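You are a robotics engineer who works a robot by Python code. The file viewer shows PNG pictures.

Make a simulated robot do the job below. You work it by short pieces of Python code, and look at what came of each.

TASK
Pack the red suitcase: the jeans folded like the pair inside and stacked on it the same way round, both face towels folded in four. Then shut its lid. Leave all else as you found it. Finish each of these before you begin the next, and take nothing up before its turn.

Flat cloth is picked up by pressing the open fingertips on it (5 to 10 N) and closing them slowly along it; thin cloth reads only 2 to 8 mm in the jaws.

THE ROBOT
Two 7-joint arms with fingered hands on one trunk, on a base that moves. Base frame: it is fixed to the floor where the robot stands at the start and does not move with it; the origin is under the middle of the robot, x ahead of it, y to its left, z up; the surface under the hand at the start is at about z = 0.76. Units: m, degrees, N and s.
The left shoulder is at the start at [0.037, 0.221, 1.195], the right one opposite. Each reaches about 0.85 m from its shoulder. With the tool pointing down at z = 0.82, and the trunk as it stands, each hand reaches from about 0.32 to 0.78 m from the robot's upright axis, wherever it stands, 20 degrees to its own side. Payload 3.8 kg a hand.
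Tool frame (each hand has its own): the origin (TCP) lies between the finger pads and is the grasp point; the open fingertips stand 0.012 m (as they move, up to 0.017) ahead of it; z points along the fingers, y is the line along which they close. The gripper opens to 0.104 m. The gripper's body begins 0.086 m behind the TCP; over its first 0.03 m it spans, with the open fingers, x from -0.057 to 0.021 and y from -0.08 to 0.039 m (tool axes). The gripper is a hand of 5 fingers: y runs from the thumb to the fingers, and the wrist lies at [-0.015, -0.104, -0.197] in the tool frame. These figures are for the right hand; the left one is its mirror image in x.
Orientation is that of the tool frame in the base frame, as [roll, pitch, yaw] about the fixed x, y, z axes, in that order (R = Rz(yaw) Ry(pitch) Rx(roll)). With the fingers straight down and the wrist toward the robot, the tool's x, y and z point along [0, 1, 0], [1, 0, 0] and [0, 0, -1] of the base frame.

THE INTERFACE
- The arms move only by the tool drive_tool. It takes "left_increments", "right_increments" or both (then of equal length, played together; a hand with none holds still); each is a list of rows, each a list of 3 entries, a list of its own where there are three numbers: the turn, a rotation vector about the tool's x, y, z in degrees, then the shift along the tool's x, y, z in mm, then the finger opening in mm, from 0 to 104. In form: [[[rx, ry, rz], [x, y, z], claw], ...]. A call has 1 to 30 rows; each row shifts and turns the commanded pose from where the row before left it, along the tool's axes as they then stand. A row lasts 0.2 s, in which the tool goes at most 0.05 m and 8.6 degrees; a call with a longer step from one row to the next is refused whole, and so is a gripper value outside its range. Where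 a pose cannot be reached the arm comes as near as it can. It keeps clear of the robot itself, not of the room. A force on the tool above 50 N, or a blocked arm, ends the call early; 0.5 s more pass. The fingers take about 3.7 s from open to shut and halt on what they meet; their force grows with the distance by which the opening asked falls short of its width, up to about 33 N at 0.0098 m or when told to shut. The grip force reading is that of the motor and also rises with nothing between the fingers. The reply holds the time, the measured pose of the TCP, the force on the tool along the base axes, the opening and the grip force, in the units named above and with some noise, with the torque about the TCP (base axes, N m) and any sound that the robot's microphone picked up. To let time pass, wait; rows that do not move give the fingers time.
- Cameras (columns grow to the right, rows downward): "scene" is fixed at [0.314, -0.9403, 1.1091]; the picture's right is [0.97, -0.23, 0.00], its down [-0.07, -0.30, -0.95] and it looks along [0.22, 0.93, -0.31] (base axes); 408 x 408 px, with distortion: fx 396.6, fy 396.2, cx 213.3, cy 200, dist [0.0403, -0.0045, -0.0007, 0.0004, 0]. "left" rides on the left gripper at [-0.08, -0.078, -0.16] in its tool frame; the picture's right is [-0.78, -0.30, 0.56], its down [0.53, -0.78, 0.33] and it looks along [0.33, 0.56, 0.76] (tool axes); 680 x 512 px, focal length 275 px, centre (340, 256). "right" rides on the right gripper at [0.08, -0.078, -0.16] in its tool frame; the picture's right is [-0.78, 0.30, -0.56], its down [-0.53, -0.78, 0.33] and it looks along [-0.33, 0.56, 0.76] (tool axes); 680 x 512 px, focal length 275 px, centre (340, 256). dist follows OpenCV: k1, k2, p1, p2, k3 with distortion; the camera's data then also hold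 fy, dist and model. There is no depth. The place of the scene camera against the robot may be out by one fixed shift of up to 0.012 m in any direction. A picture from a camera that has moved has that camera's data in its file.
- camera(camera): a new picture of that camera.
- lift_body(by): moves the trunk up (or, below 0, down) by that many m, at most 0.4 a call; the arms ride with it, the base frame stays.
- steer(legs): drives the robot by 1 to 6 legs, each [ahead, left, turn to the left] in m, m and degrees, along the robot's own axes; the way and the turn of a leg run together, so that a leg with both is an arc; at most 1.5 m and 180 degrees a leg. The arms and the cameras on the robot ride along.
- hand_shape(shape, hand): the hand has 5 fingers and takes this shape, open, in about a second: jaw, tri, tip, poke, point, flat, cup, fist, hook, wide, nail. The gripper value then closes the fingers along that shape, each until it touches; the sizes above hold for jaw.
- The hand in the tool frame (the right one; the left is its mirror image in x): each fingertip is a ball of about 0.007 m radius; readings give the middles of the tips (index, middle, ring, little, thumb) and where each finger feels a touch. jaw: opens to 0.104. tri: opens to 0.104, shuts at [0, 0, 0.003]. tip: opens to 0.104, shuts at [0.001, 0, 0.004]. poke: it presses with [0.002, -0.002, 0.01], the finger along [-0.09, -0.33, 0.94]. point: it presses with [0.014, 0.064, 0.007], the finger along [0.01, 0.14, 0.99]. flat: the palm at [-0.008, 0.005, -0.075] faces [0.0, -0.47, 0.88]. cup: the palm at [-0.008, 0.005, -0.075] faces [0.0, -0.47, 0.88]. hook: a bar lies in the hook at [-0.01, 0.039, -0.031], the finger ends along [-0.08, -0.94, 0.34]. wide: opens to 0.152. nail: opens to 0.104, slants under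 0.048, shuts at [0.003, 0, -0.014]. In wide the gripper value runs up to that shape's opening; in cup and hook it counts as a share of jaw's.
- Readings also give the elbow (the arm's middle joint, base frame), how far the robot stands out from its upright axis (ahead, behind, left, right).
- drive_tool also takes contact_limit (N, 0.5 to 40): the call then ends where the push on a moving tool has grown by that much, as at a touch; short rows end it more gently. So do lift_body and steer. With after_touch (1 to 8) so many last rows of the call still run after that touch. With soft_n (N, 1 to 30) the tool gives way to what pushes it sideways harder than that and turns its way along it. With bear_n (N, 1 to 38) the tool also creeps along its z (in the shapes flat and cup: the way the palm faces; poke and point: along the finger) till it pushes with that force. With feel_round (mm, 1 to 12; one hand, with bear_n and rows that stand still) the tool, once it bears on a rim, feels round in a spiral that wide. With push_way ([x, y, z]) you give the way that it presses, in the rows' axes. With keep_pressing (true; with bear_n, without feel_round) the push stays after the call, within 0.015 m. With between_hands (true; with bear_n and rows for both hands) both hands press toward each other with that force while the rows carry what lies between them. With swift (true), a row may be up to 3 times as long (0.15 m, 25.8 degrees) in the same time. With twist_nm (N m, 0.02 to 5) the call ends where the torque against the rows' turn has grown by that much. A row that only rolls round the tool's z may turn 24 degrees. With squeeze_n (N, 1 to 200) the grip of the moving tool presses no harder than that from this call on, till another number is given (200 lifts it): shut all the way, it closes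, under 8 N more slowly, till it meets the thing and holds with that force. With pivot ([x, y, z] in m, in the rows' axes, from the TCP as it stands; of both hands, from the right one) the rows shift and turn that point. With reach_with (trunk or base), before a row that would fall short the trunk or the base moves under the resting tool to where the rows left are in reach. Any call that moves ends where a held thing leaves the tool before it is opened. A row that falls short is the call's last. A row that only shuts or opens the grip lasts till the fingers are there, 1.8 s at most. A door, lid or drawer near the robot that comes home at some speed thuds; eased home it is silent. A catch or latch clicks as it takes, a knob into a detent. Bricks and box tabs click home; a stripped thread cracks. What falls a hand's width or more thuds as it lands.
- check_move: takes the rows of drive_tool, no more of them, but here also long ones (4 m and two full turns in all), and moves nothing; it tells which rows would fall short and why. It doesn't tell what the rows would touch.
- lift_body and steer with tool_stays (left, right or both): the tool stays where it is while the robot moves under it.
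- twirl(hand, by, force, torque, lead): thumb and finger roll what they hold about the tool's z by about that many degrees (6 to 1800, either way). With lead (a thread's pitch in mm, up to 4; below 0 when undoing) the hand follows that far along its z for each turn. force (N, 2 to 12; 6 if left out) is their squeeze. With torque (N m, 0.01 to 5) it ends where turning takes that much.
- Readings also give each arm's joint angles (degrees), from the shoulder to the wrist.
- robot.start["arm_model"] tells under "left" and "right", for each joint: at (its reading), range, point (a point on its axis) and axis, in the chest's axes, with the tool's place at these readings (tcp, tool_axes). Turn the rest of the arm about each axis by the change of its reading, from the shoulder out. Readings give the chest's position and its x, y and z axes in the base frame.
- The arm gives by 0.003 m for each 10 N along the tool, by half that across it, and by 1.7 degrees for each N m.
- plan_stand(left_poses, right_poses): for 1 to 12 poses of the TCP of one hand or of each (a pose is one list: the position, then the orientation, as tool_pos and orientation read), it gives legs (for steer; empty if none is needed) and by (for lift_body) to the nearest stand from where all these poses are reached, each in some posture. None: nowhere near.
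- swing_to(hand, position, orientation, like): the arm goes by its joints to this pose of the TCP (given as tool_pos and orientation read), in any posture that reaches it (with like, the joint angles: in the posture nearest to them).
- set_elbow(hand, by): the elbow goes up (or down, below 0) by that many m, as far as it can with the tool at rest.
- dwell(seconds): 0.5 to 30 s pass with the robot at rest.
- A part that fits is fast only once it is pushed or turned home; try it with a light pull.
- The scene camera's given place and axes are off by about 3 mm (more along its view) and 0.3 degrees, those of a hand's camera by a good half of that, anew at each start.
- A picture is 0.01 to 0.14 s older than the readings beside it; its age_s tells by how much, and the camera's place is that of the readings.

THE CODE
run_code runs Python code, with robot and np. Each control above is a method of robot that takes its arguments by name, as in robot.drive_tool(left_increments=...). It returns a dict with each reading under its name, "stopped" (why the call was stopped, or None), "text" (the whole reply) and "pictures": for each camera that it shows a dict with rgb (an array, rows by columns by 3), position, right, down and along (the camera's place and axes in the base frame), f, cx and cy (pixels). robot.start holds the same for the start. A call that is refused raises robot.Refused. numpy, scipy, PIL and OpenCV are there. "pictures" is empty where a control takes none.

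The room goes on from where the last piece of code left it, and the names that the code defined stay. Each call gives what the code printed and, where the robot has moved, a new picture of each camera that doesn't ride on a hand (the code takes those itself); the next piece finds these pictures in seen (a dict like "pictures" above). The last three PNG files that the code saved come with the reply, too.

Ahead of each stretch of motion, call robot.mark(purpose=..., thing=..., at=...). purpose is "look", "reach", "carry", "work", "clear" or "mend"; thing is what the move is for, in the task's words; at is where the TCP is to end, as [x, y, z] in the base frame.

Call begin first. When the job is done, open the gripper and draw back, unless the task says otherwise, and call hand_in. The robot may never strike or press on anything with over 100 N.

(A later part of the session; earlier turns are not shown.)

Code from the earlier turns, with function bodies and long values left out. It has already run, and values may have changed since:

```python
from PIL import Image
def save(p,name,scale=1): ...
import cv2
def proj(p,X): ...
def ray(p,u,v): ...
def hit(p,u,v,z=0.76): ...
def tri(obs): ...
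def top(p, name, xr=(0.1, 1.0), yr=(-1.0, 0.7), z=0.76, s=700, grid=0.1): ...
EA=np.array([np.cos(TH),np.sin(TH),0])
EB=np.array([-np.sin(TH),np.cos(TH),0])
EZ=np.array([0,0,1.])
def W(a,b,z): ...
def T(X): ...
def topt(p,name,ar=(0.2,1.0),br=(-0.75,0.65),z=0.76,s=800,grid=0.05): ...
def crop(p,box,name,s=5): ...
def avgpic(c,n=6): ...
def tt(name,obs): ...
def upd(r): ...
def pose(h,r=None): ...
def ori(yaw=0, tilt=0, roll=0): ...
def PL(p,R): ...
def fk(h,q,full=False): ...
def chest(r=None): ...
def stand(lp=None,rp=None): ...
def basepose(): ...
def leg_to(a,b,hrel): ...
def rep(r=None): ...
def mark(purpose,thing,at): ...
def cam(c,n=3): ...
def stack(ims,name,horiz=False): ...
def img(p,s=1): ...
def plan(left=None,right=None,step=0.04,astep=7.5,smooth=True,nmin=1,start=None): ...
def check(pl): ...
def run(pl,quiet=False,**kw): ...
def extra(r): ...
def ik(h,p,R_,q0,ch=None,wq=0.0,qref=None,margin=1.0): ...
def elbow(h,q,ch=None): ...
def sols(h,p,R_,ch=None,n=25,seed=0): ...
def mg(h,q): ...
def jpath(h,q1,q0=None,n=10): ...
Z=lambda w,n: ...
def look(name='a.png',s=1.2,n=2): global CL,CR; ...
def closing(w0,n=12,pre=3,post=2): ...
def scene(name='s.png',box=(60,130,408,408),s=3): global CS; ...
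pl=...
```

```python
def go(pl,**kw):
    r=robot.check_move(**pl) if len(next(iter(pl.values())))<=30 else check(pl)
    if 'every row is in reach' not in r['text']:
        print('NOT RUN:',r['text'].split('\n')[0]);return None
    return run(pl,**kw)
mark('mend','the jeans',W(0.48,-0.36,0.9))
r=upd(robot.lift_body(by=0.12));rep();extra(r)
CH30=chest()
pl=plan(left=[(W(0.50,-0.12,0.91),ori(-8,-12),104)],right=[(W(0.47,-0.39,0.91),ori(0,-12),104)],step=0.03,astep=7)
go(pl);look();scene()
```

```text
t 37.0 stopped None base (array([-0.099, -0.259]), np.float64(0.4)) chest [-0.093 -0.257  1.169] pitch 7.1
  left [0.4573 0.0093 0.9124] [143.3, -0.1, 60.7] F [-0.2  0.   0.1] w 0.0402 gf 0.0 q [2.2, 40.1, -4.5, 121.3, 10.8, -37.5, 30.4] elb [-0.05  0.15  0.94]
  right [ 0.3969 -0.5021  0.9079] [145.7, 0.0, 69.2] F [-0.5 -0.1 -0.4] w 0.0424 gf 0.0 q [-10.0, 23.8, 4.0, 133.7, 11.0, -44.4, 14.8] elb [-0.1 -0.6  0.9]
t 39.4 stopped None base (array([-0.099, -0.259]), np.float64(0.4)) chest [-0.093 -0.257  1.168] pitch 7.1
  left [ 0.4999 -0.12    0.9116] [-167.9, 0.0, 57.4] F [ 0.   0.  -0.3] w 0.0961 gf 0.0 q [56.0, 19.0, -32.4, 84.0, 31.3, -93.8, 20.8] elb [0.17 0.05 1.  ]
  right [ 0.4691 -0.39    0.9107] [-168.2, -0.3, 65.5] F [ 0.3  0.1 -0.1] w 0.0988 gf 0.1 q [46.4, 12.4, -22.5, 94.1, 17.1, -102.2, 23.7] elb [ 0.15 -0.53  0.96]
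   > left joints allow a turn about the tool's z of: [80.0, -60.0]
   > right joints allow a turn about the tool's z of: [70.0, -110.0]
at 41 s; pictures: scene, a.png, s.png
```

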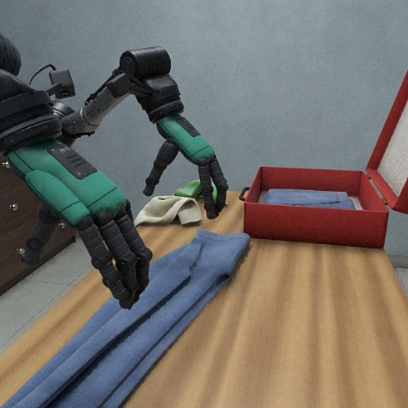

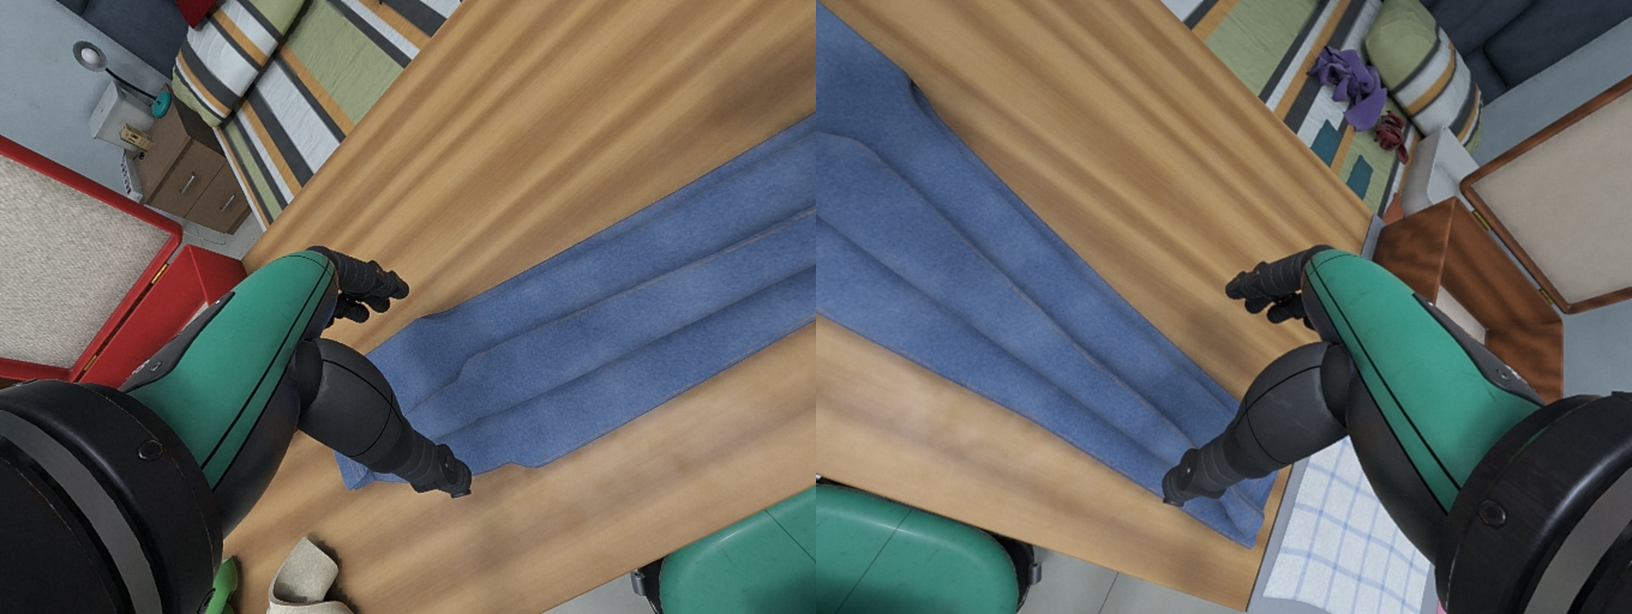

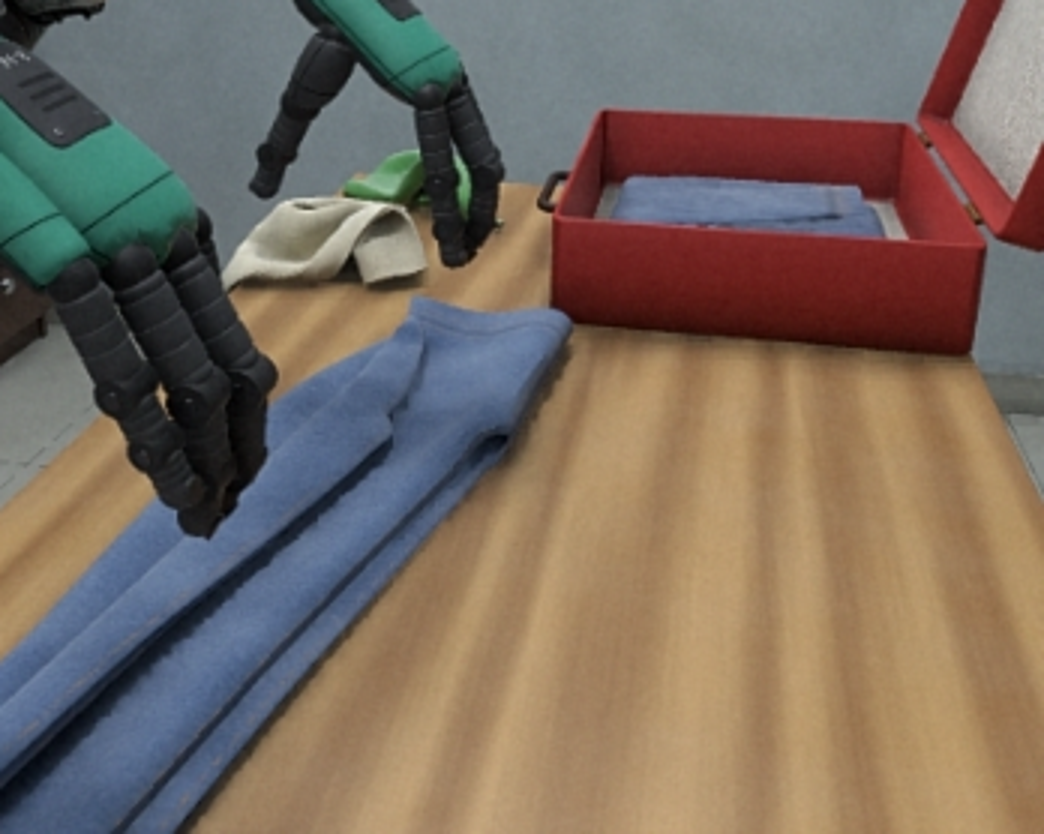

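```python
CL,CR=cam('left',6),cam('right',6);CS=cam('scene',4)
def enh(im,lo=1,hi=99):
    a=np.asarray(im).astype(float);m=a.sum(2)>30
    l,h=np.percentile(a[m],lo),np.percentile(a[m],hi);return Image.fromarray(np.clip((a-l)/(h-l)*255,0,255).astype(np.uint8))
stack([enh(topt(c,None,ar=(0.32,0.66),br=(-0.63,0.12),z=0.772,s=1600)) for c in (CL,CR,CS)],'b.png')
def warp(p,ar,br,z,s):
    Wd=int((br[1]-br[0])*s);H=int((ar[1]-ar[0])*s)
    B,A=np.meshgrid(br[1]-np.arange(Wd)/s,ar[1]-np.arange(H)/s)
    uv=np.nan_to_num(proj(p,A[...,None]*EA+B[...,None]*EB+z*EZ),nan=-100).astype(np.float32)
    return cv2.remap(p['rgb'].astype(np.float32).mean(2),uv[...,0],uv[...,1],cv2.INTER_LINEAR)
def sweep(p1,p2,ar,br,zs,s=800,k=21):
    sc=[]
    for z in zs:
        a,b=warp(p1,ar,br,z,s),warp(p2,ar,br,z,s)
        a=a-cv2.GaussianBlur(a,(0,0),4);b=b-cv2.GaussianBlur(b,(0,0),4)
        f=lambda x:cv2.blur(x,(k,k))
        sc.append(f(a*b)/np.sqrt(f(a*a)*f(b*b)+1e-3))
    sc=np.array(sc);return np.array(zs)[sc.argmax(0)],sc.max(0)
Zm,Sc=sweep(CL,CR,(0.32,0.66),(-0.45,-0.05),np.arange(0.745,0.80,0.001))
for b in [-0.15,-0.25,-0.35]:
    j=int((-0.05-b)*800);print(b,[(round(a,2),round(float(Zm[int((0.66-a)*800),j]),3),round(float(Sc[int((0.66-a)*800),j]),1)) for a in np.arange(0.36,0.60,0.02).tolist()])
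```

```text
-0.15 [(0.36, 0.745, 0.0), (0.38, 0.8, -0.0), (0.4, 0.746, 0.2), (0.42, 0.745, 0.1), (0.44, 0.751, 0.1), (0.46, 0.788, 0.1), (0.48, 0.795, 0.1), (0.5, 0.8, 0.1), (0.52, 0.786, 0.2), (0.54, 0.8, 0.4), (0.56, 0.8, 0.2), (0.58, 0.77, 0.2)]
-0.25 [(0.36, 0.745, 0.3), (0.38, 0.793, 0.5), (0.4, 0.745, 0.2), (0.42, 0.745, 0.1), (0.44, 0.8, 0.2), (0.46, 0.776, 0.1), (0.48, 0.8, -0.0), (0.5, 0.796, 0.3), (0.52, 0.763, 0.4), (0.54, 0.8, 0.2), (0.56, 0.752, 0.6), (0.58, 0.749, 0.4)]
-0.35 [(0.36, 0.756, 0.0), (0.38, 0.767, 0.1), (0.4, 0.753, 0.1), (0.42, 0.776, 0.2), (0.44, 0.757, 0.1), (0.46, 0.798, 0.1), (0.48, 0.8, 0.2), (0.5, 0.746, 0.0), (0.52, 0.799, 0.2), (0.54, 0.745, 0.4), (0.56, 0.784, 0.6), (0.58, 0.745, 0.6)]
at 45 s; pictures: b.png
```

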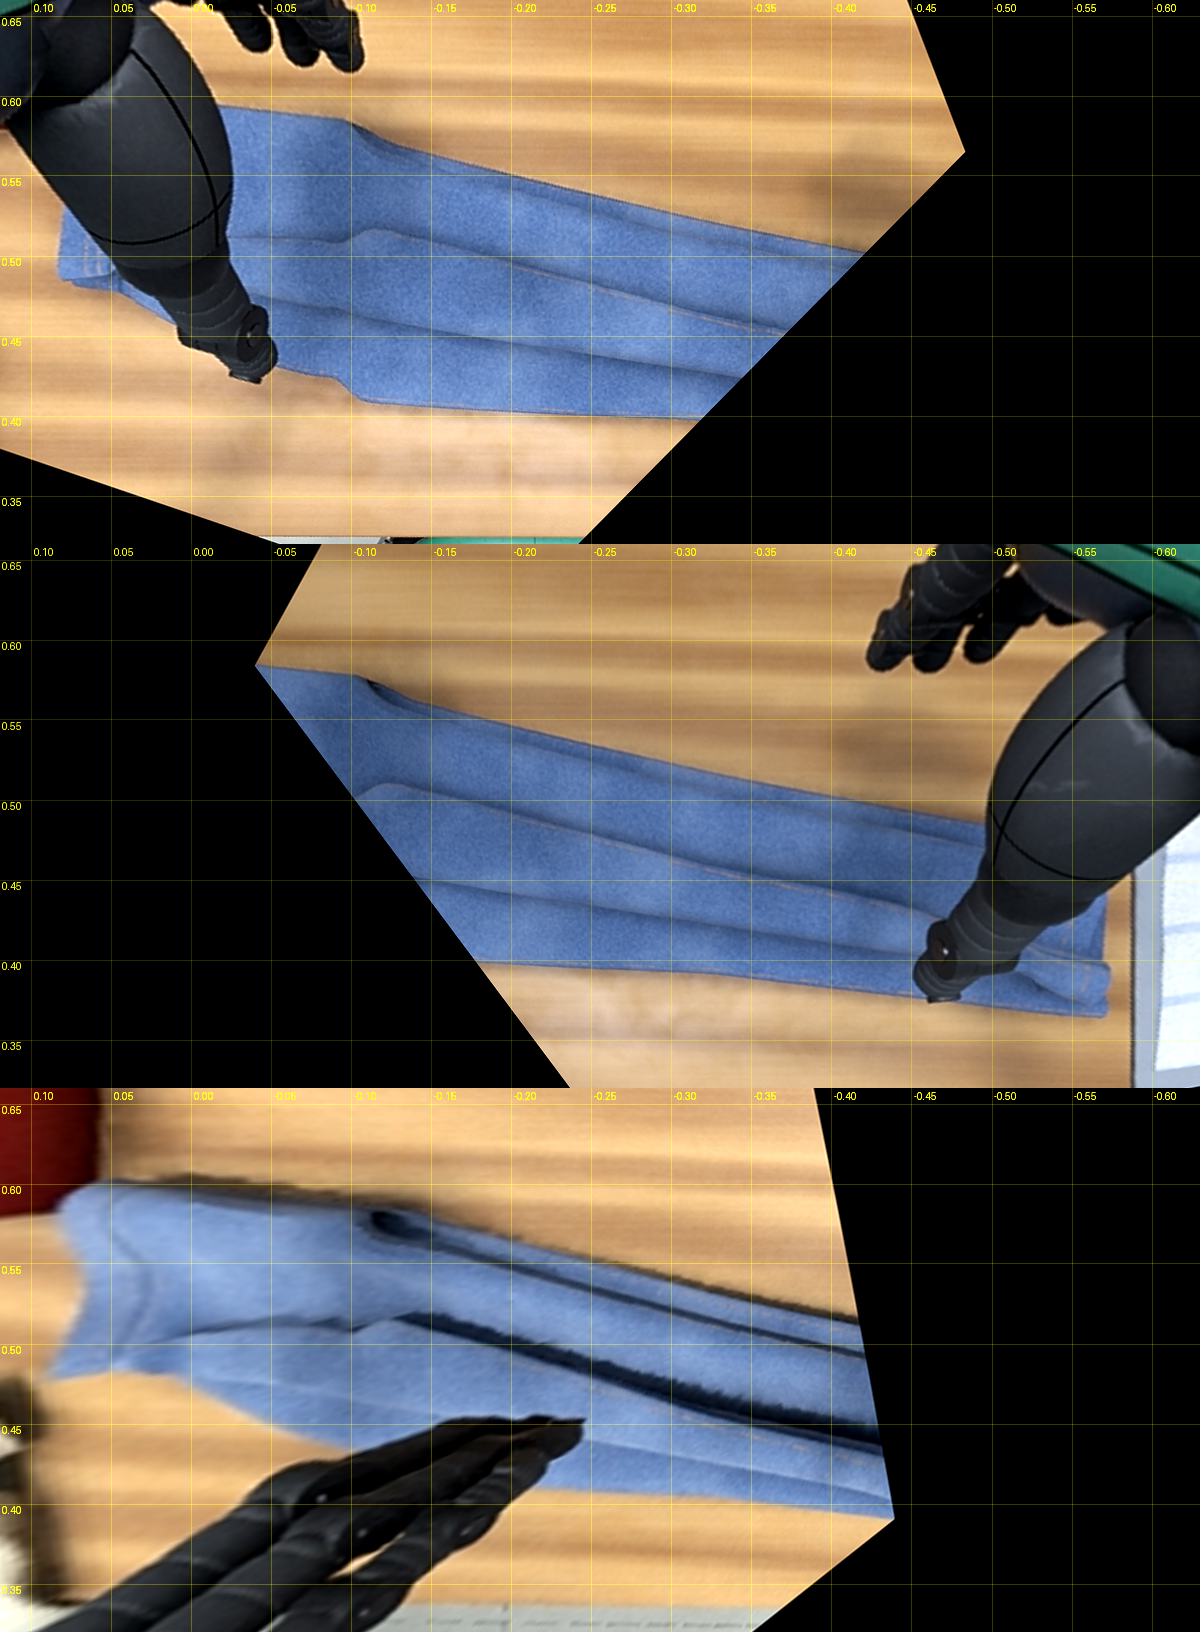

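```python
mark('mend','the jeans',W(0.33,-0.35,0.795))
pl=plan(left=[(W(0.483,-0.145,0.805),ori(-8,-15),104)],right=[(W(0.425,-0.345,0.80),ori(-8,-15),104)],step=0.02)
r=go(pl)
if r:
    r=run({'left_increments':Z(104,6),'right_increments':Z(104,6)},bear_n=1.5)
    look();scene()
```

```text
t 47.2 stopped None base (array([-0.099, -0.259]), np.float64(0.4)) chest [-0.093 -0.257  1.168] pitch 7.1
  left [ 0.4835 -0.1457  0.805 ] [-165.0, -0.1, 57.4] F [0.1 0.2 0. ] w 0.0961 gf 0.2 q [48.2, 16.2, -36.7, 78.6, 26.8, -84.1, 22.6] elb [0.15 0.03 0.96]
  right [ 0.424  -0.3454  0.8016] [-165.2, 0.3, 57.7] F [0.2 0.3 0.3] w 0.0988 gf 0.0 q [36.3, 13.1, -33.2, 94.3, 12.2, -94.9, 40.5] elb [ 0.11 -0.53  0.93]
   > left joints allow a turn about the tool's z of: [80.0, -90.0]
   > right joints allow a turn about the tool's z of: [60.0, -120.0]
t 49.0 stopped None base (array([-0.099, -0.259]), np.float64(0.4)) chest [-0.093 -0.257  1.168] pitch 7.1
  left [ 0.4819 -0.1455  0.8014] [-165.1, -0.1, 57.4] F [-0.2 -0.1  0.2] w 0.0961 gf 0.0 q [47.8, 16.3, -36.8, 78.7, 26.7, -83.8, 22.6] elb [0.15 0.03 0.96]
  right [ 0.4232 -0.3453  0.7983] [-165.2, 0.3, 57.7] F [0.1 0.3 0.3] w 0.0988 gf 0.0 q [36.0, 13.2, -33.3, 94.2, 12.1, -94.5, 40.5] elb [ 0.11 -0.53  0.92]
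   > left_mean force: [-0.12, 0.07, -0.05]
   > right_mean force: [0.33, 0.16, 0.28]
   > left joints allow a turn about the tool's z of: [80.0, -90.0]
   > right joints allow a turn about the tool's z of: [60.0, -120.0]
at 50 s; pictures: scene, a.png, s.png
```

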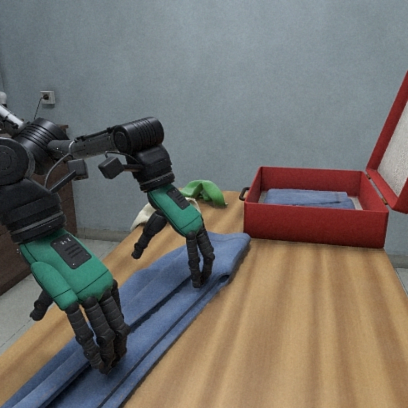

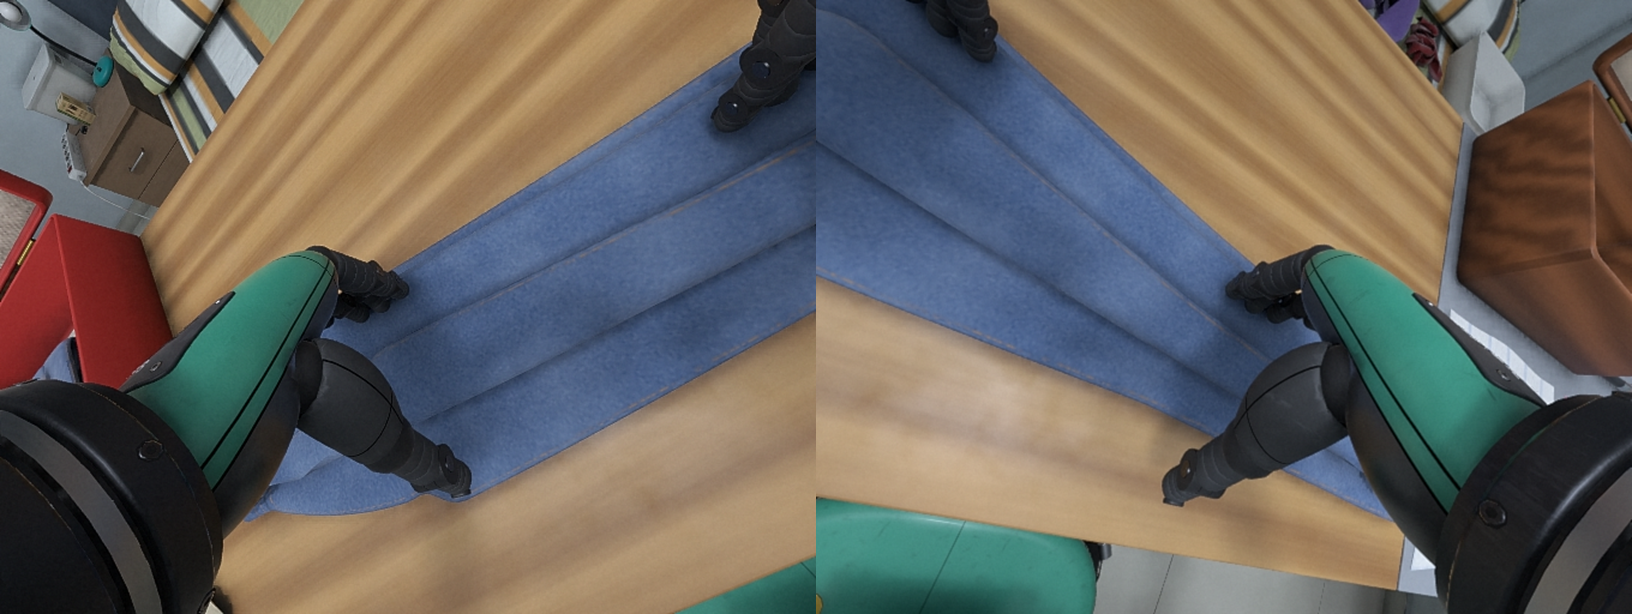

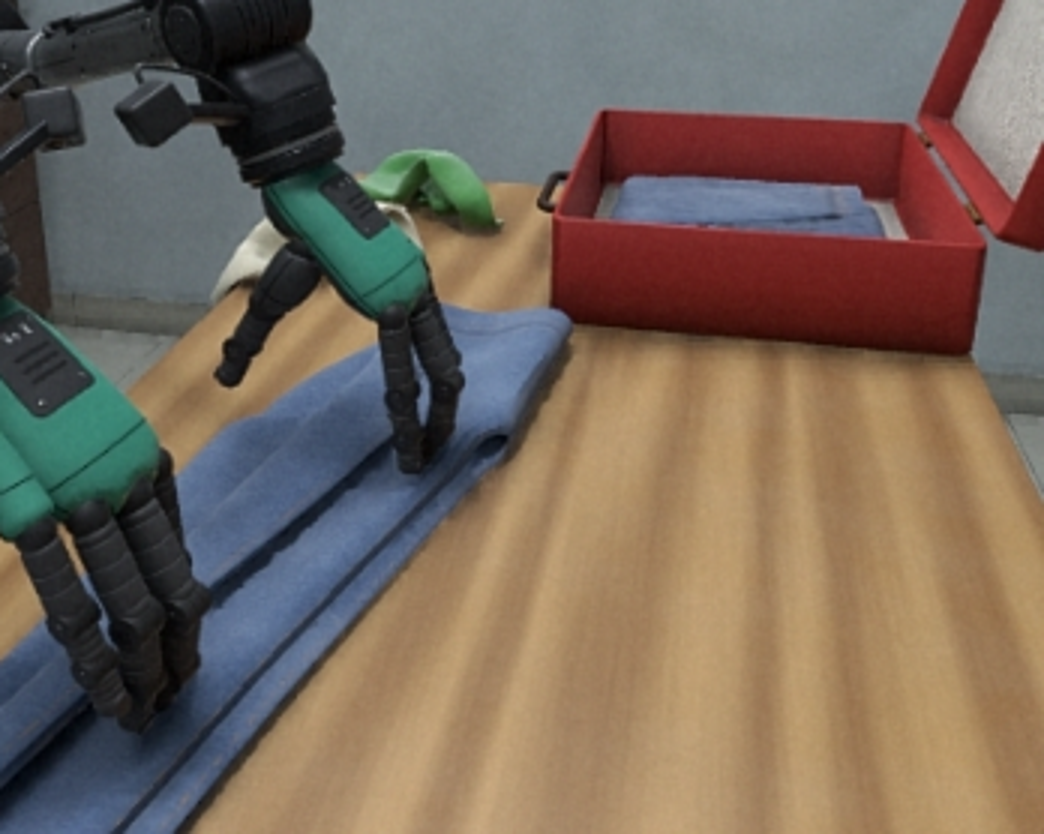

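```python
r=run({'left_increments':Z(104,11),'right_increments':Z(104,11)},bear_n=2.5)
scene(box=(40,230,260,408),s=5)
```

```text
t 54.9 stopped None base (array([-0.099, -0.259]), np.float64(0.4)) chest [-0.093 -0.257  1.168] pitch 7.1
  left [ 0.4799 -0.1451  0.7921] [-165.2, -0.1, 57.4] F [0.6 0.3 1.3] w 0.0961 gf 0.1 q [46.7, 16.5, -37.0, 78.7, 26.2, -82.6, 22.8] elb [0.15 0.03 0.96]
  right [ 0.4204 -0.3448  0.7885] [-165.2, 0.3, 57.8] F [0.3 0.3 0.4] w 0.0988 gf 0.1 q [35.0, 13.3, -33.6, 94.0, 11.6, -93.3, 40.8] elb [ 0.1  -0.53  0.92]
   > left_mean force: [0.05, -0.01, 0.26]
   > right_mean force: [0.38, 0.18, 0.25]
   > left joints allow a turn about the tool's z of: [80.0, -90.0]
   > right joints allow a turn about the tool's z of: [50.0, -120.0]
at 55 s; pictures: scene, s.png
```

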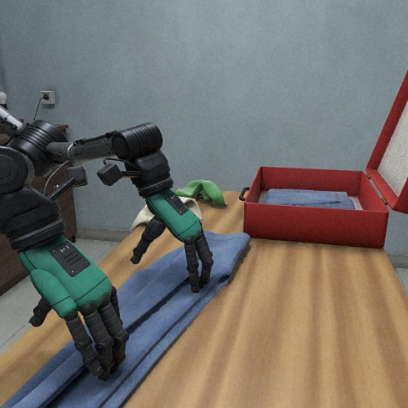

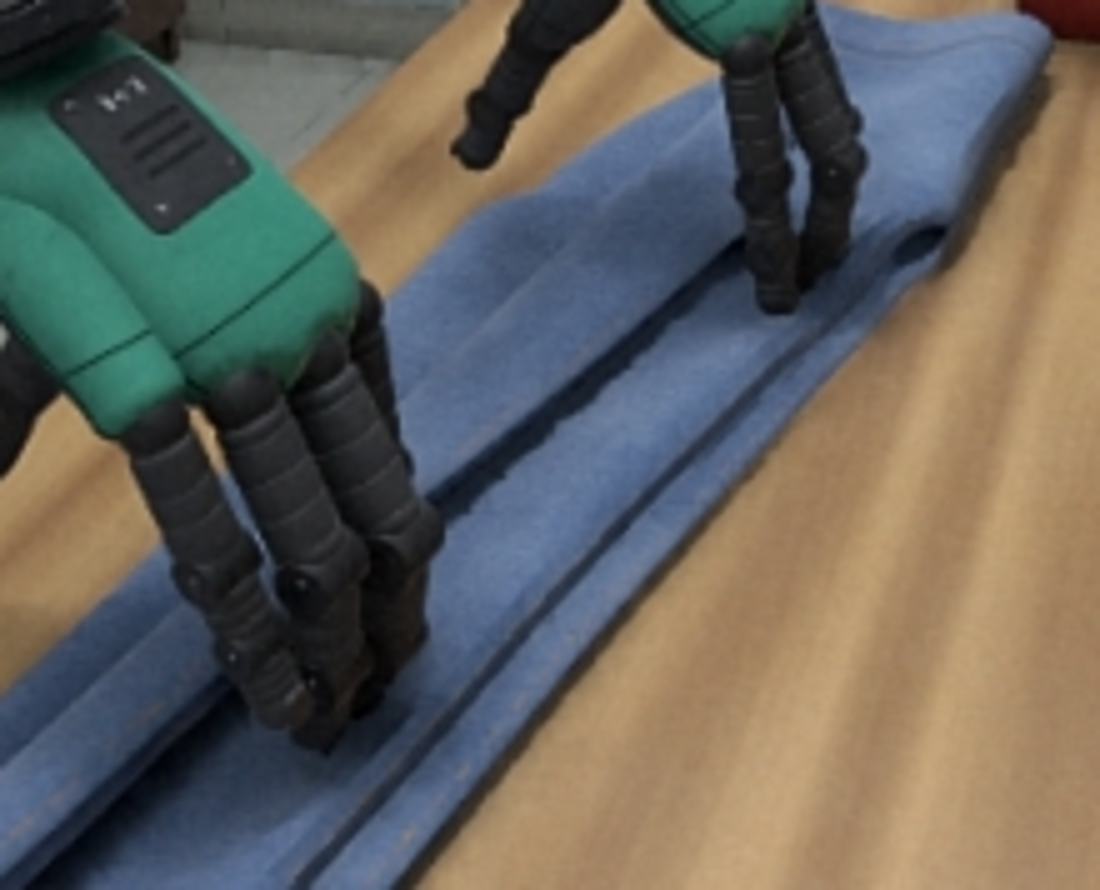

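```python
pl=plan(left=[(W(0.474,-0.145,0.7965),ori(-8,-15),104),(W(0.415,-0.137,0.7965),None,104)],right=[(W(0.415,-0.344,0.790),ori(-8,-15),104),(W(0.362,-0.338,0.790),None,104)],step=0.01)
r=go(pl);look();scene(box=(20,220,280,408),s=4)
```

```text
t 59.3 stopped None base (array([-0.099, -0.259]), np.float64(0.4)) chest [-0.093 -0.257  1.168] pitch 7.1
  left [ 0.4141 -0.1369  0.7949] [-165.1, -0.2, 57.3] F [-0.2 -0.1  0. ] w 0.0961 gf 0.0 q [36.7, 23.4, -35.7, 97.5, 25.8, -88.2, 27.9] elb [0.1  0.06 0.94]
  right [ 0.3625 -0.3381  0.79  ] [-164.6, -0.1, 57.8] F [0.2 0.2 0.2] w 0.0988 gf 0.0 q [27.1, 15.9, -34.5, 106.9, 10.0, -98.1, 44.3] elb [ 0.07 -0.54  0.9 ]
   > left joints allow a turn about the tool's z of: [110.0, -60.0]
   > right joints allow a turn about the tool's z of: [30.0, -180.0]
at 61 s; pictures: scene, a.png, s.png
```

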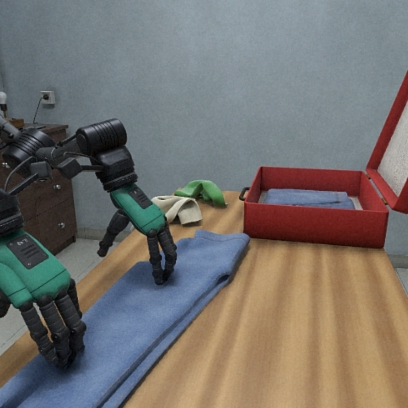

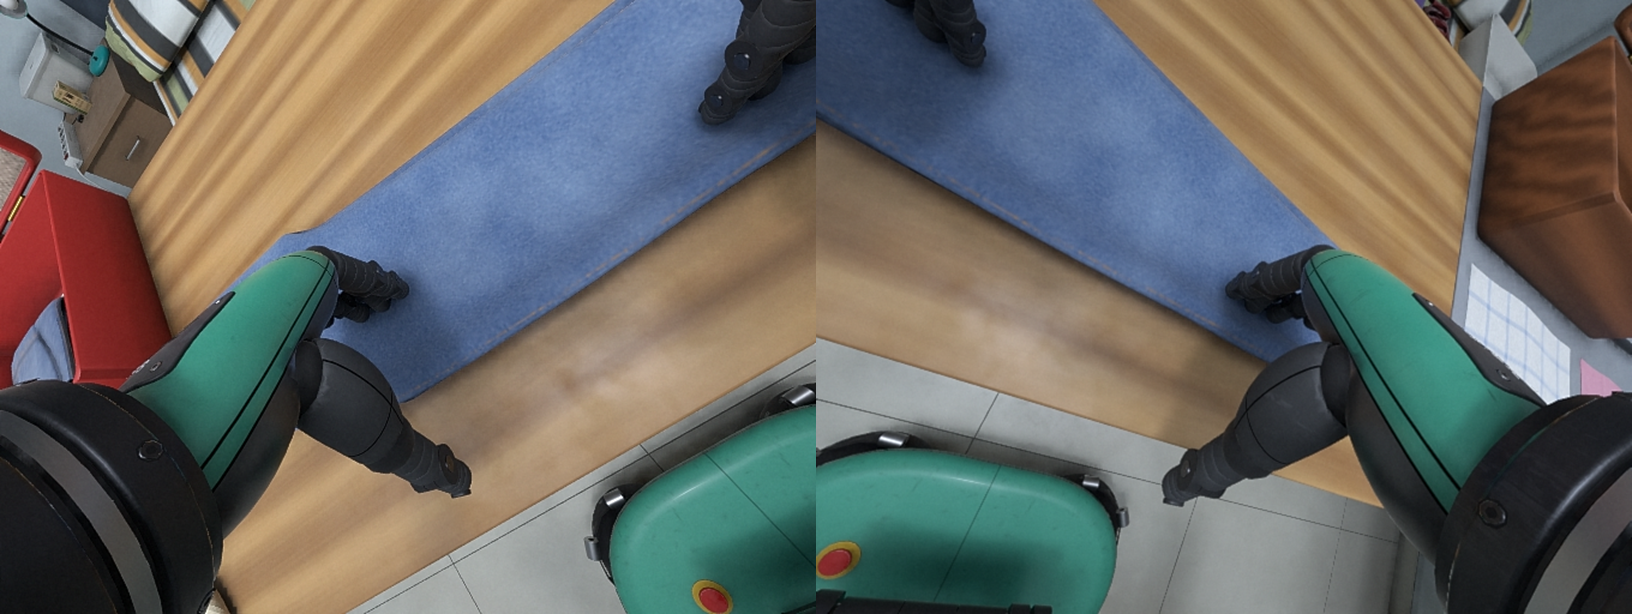

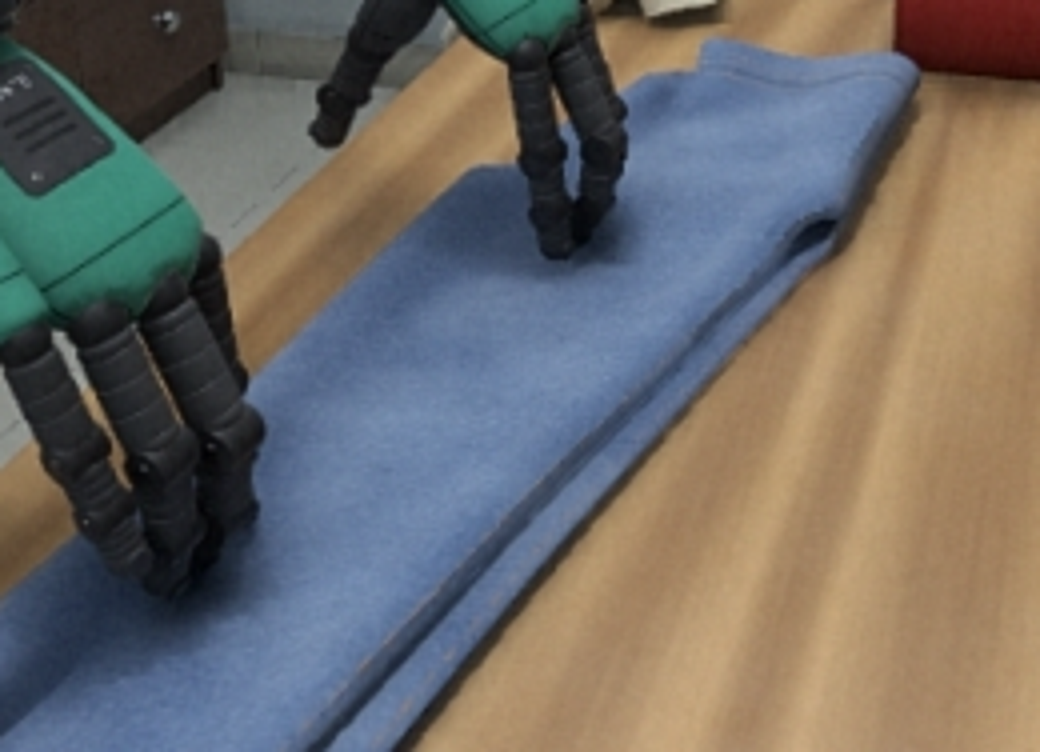

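```python
mark('reach','the jeans',W(0.42,-0.56,0.775))
pl=plan(left=[(W(0.40,-0.16,0.84),ori(-20,-10),85),(W(0.31,-0.46,0.92),ori(-90,-5),36)],right=[(W(0.35,-0.38,0.84),ori(-5,-10),104),(W(0.27,-0.72,0.95),ori(10,0),104)],step=[0.025,0.04])
r=go(pl)
if r:
    lg=leg_to(0.025,-0.255,0);r=upd(robot.steer(legs=[lg]));rep();extra(r)
    look();scene()
    stack([enh(topt(c,None,ar=(0.32,0.66),br=(-0.65,0.12),z=0.766,s=1500)) for c in (CL,CR,CS)],'b.png')
```

```text
t 64.4 stopped None base (array([-0.099, -0.259]), np.float64(0.4)) chest [-0.093 -0.256  1.168] pitch 7.1
  left [ 0.3117 -0.46    0.9221] [-175.2, 0.0, -24.3] F [ 0.   0.  -0.1] w 0.0351 gf 0.0 q [65.9, -5.0, -61.7, 81.1, 62.0, -80.6, -18.3] elb [ 0.2  -0.09  1.03]
  right [ 0.2664 -0.7192  0.9503] [179.8, 0.0, 75.2] F [-0.2  0.   0.3] w 0.0988 gf 0.1 q [-10.4, 40.2, 48.8, 122.6, 64.9, -92.4, -15.1] elb [-0.1  -0.68  0.96]
   > left joints allow a turn about the tool's z of: [50.0, -110.0]
   > right joints allow a turn about the tool's z of: [160.0, -110.0]
t 66.2 stopped None base (array([ 0.023, -0.254]), np.float64(-0.3)) chest [ 0.027 -0.254  1.169] pitch 7.0
  left [ 0.4316 -0.4596  0.9228] [-175.2, -0.2, -24.5] F [-0.3 -0.3  0. ] w 0.0355 gf 0.0 q [65.8, -4.9, -61.7, 81.3, 61.9, -80.5, -18.2] elb [ 0.32 -0.08  1.03]
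  right [ 0.3846 -0.7185  0.9509] [179.8, 0.0, 74.8] F [-0.4  0.   0.2] w 0.0988 gf 0.2 q [-10.4, 40.3, 48.7, 122.7, 64.8, -92.4, -14.9] elb [ 0.02 -0.68  0.96]
at 66 s; pictures: scene, a.png, s.png, b.png
```

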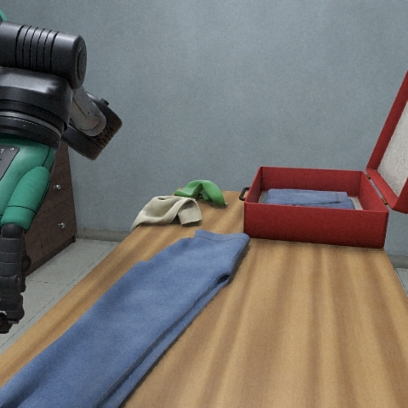

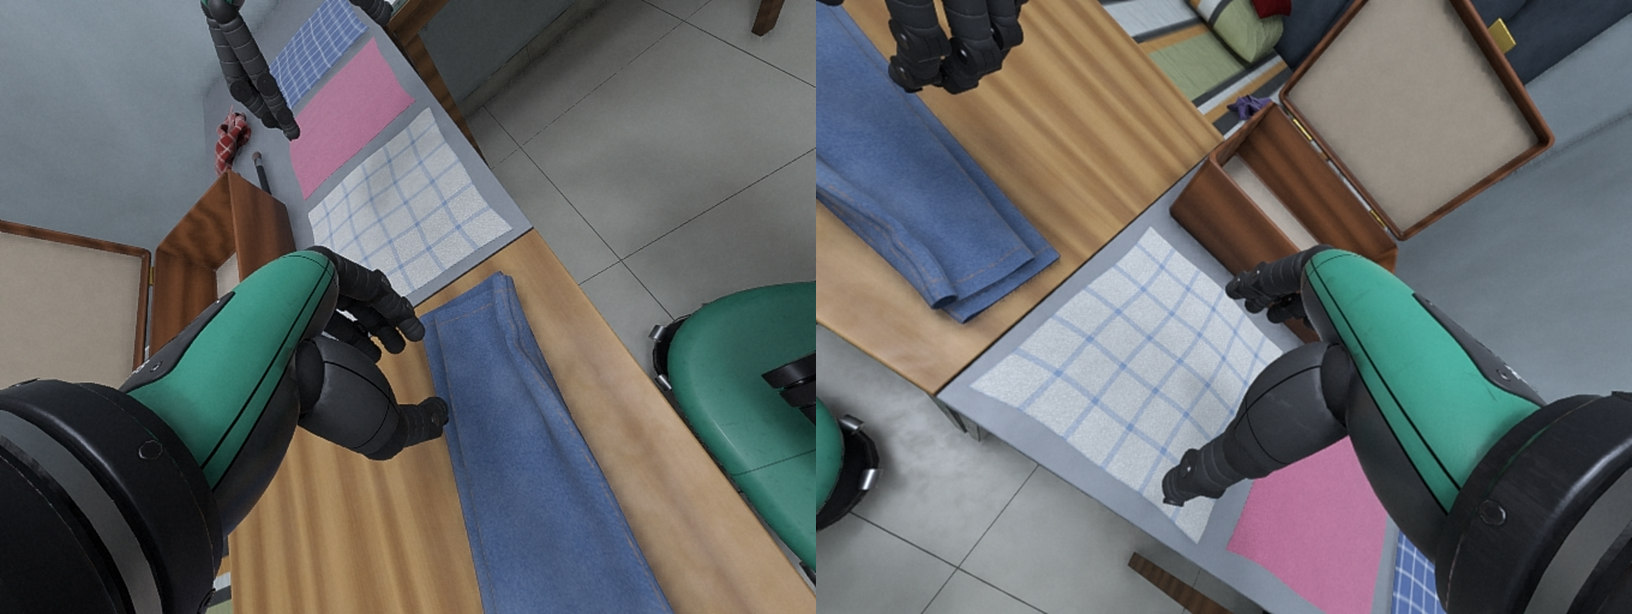

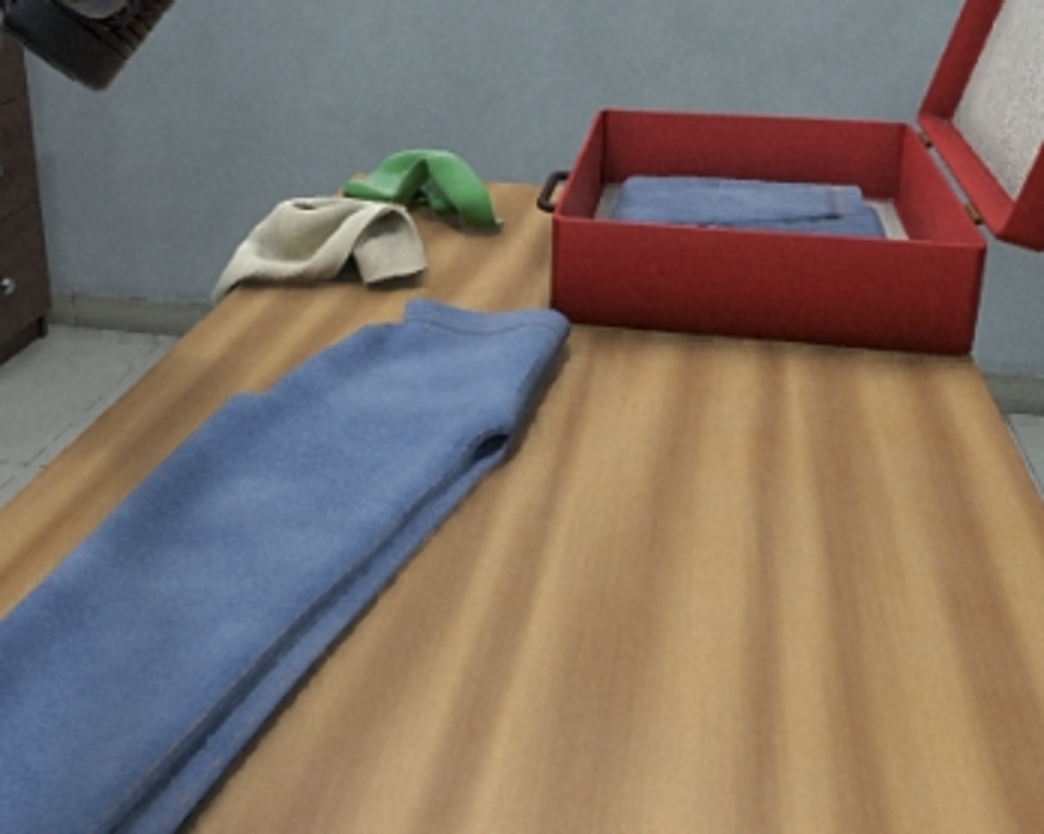

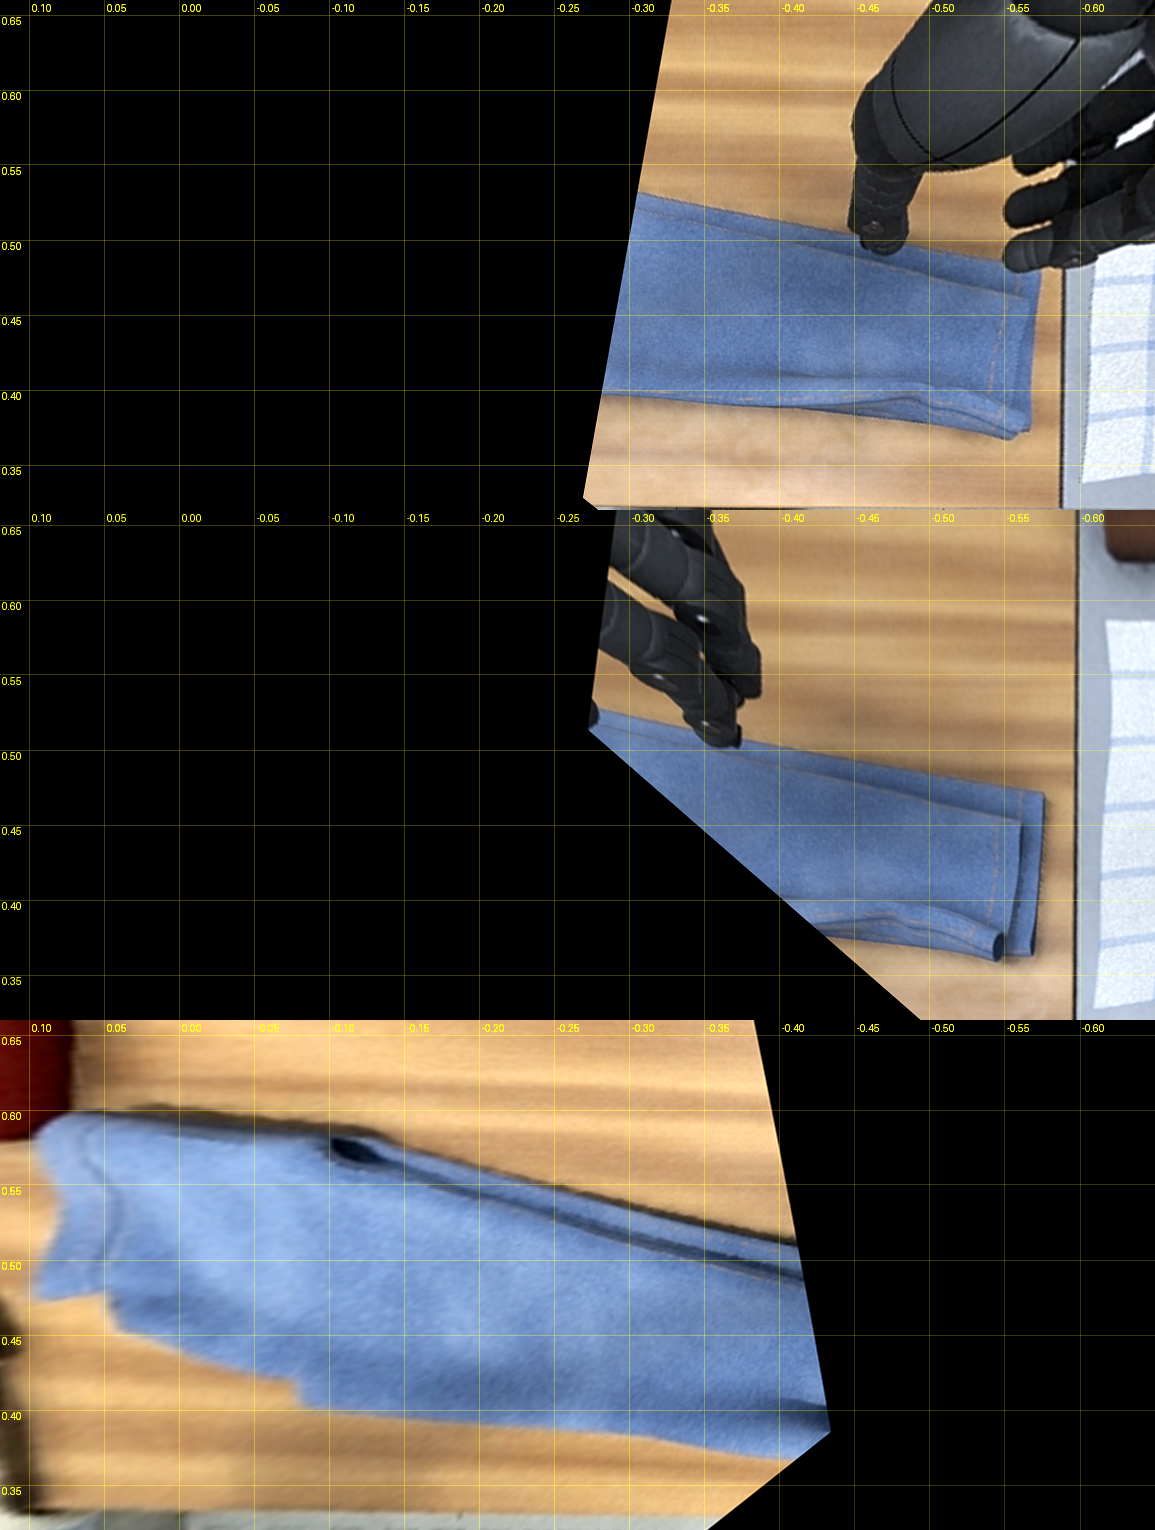

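```python
pl=plan(left=[(W(0.424,-0.548,0.83),ori(-95,-5),40),(W(0.423,-0.556,0.783),None,40)],step=[0.03,0.014])
r=go(pl)
if r:
    r=run({'left_increments':Z(40,7)},bear_n=6)
    print(r['left_fingertips']);look()
    stack([crop(CL,(250,200,520,420),None,3),crop(CR,(0,100,270,320),None,3)],'b.png',True)
```

```text
NOT RUN: left hand would fall short: row 8, 9 (row 8: joint 2 at its end (1 is at the shoulder); short by 0.007 m and 0.0 degrees; the last pose is in reach with the trunk moved by -0.1 m; with reach_with the robot looks for a place from which the rows are in reach)
at 66 s; pictures: scene
```

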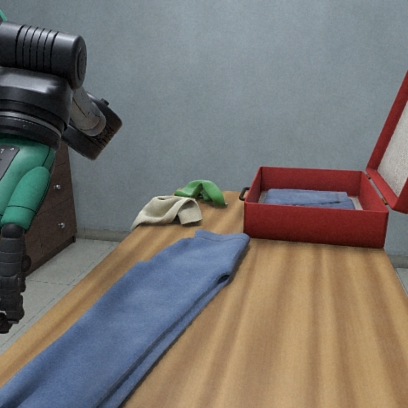

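```python
r=upd(robot.lift_body(by=-0.07));rep();extra(r);CH100=chest()
pl=plan(left=[(W(0.424,-0.548,0.815),ori(-95,-5),40),(W(0.423,-0.556,0.783),None,40)],step=[0.025,0.012])
r=go(pl)
if r:
    r=run({'left_increments':Z(40,7)},bear_n=6)
    print(r['left_fingertips']);look()
    stack([crop(CL,(250,200,520,420),None,3),crop(CR,(0,50,270,270),None,3)],'b.png',True)
```

```text
t 67.6 stopped None base (array([ 0.023, -0.254]), np.float64(0.3)) chest [ 0.055 -0.254  1.094] pitch 12.3
  left [ 0.433  -0.4599  0.8539] [-175.4, -0.1, -24.5] F [-0.4 -0.2 -0.3] w 0.0355 gf 0.0 q [64.6, -7.3, -56.9, 87.3, 54.5, -87.0, -16.6] elb [ 0.33 -0.1   0.92]
  right [ 0.3866 -0.7184  0.8816] [179.8, 0.0, 74.8] F [ 0.2 -0.2 -0.2] w 0.0988 gf 0.1 q [-8.7, 38.4, 54.4, 126.1, 67.6, -94.5, -15.7] elb [ 0.03 -0.68  0.88]
t 70.0 stopped None base (array([ 0.023, -0.253]), np.float64(0.3)) chest [ 0.056 -0.254  1.094] pitch 12.3
  left [ 0.4228 -0.5549  0.7812] [-174.7, 0.2, -29.6] F [-0.1  0.  -0.2] w 0.0389 gf 0.1 q [78.9, -19.7, -80.4, 58.5, 73.5, -63.0, -21.7] elb [ 0.34 -0.16  0.98]
  right [ 0.387  -0.7183  0.8798] [179.9, 0.0, 74.8] F [-0.1  0.2 -0.1] w 0.0988 gf 0.0 q [-8.8, 38.4, 54.2, 126.1, 67.4, -94.5, -15.7] elb [ 0.03 -0.68  0.88]
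   > left joints allow a turn about the tool's z of: [10.0, -60.0]
t 71.6 stopped None base (array([ 0.023, -0.253]), np.float64(0.3)) chest [ 0.055 -0.253  1.094] pitch 12.2
  left [ 0.4233 -0.5548  0.7739] [-175.2, 0.0, -29.6] F [ 1.9 -0.6  6.8] w 0.039 gf 0.1 q [77.9, -19.5, -80.7, 58.3, 73.0, -62.0, -22.3] elb [ 0.34 -0.16  0.98]
  right [ 0.3868 -0.718   0.8799] [179.9, 0.0, 74.8] F [-0.1  0.2  0. ] w 0.0988 gf 0.2 q [-8.8, 38.4, 54.2, 126.1, 67.4, -94.4, -15.7] elb [ 0.03 -0.68  0.88]
   > left_mean force: [0.09, -0.47, 2.71]
   > left_touch: [[-0.0098, 0.028, 0.0116], -, -, -, -]
   > right_mean force: [-0.01, 0.17, 0.02]
   > left joints allow a turn about the tool's z of: [10.0, -60.0]
[[-0.0055, 0.0262, 0.0035], [0.0103, 0.0267, 0.0037], [0.0273, 0.0283, 0.001], [0.0431, 0.0287, -0.0118], [-0.0003, -0.0282, 0.0039]]
at 72 s; pictures: scene, a.png, b.png
```

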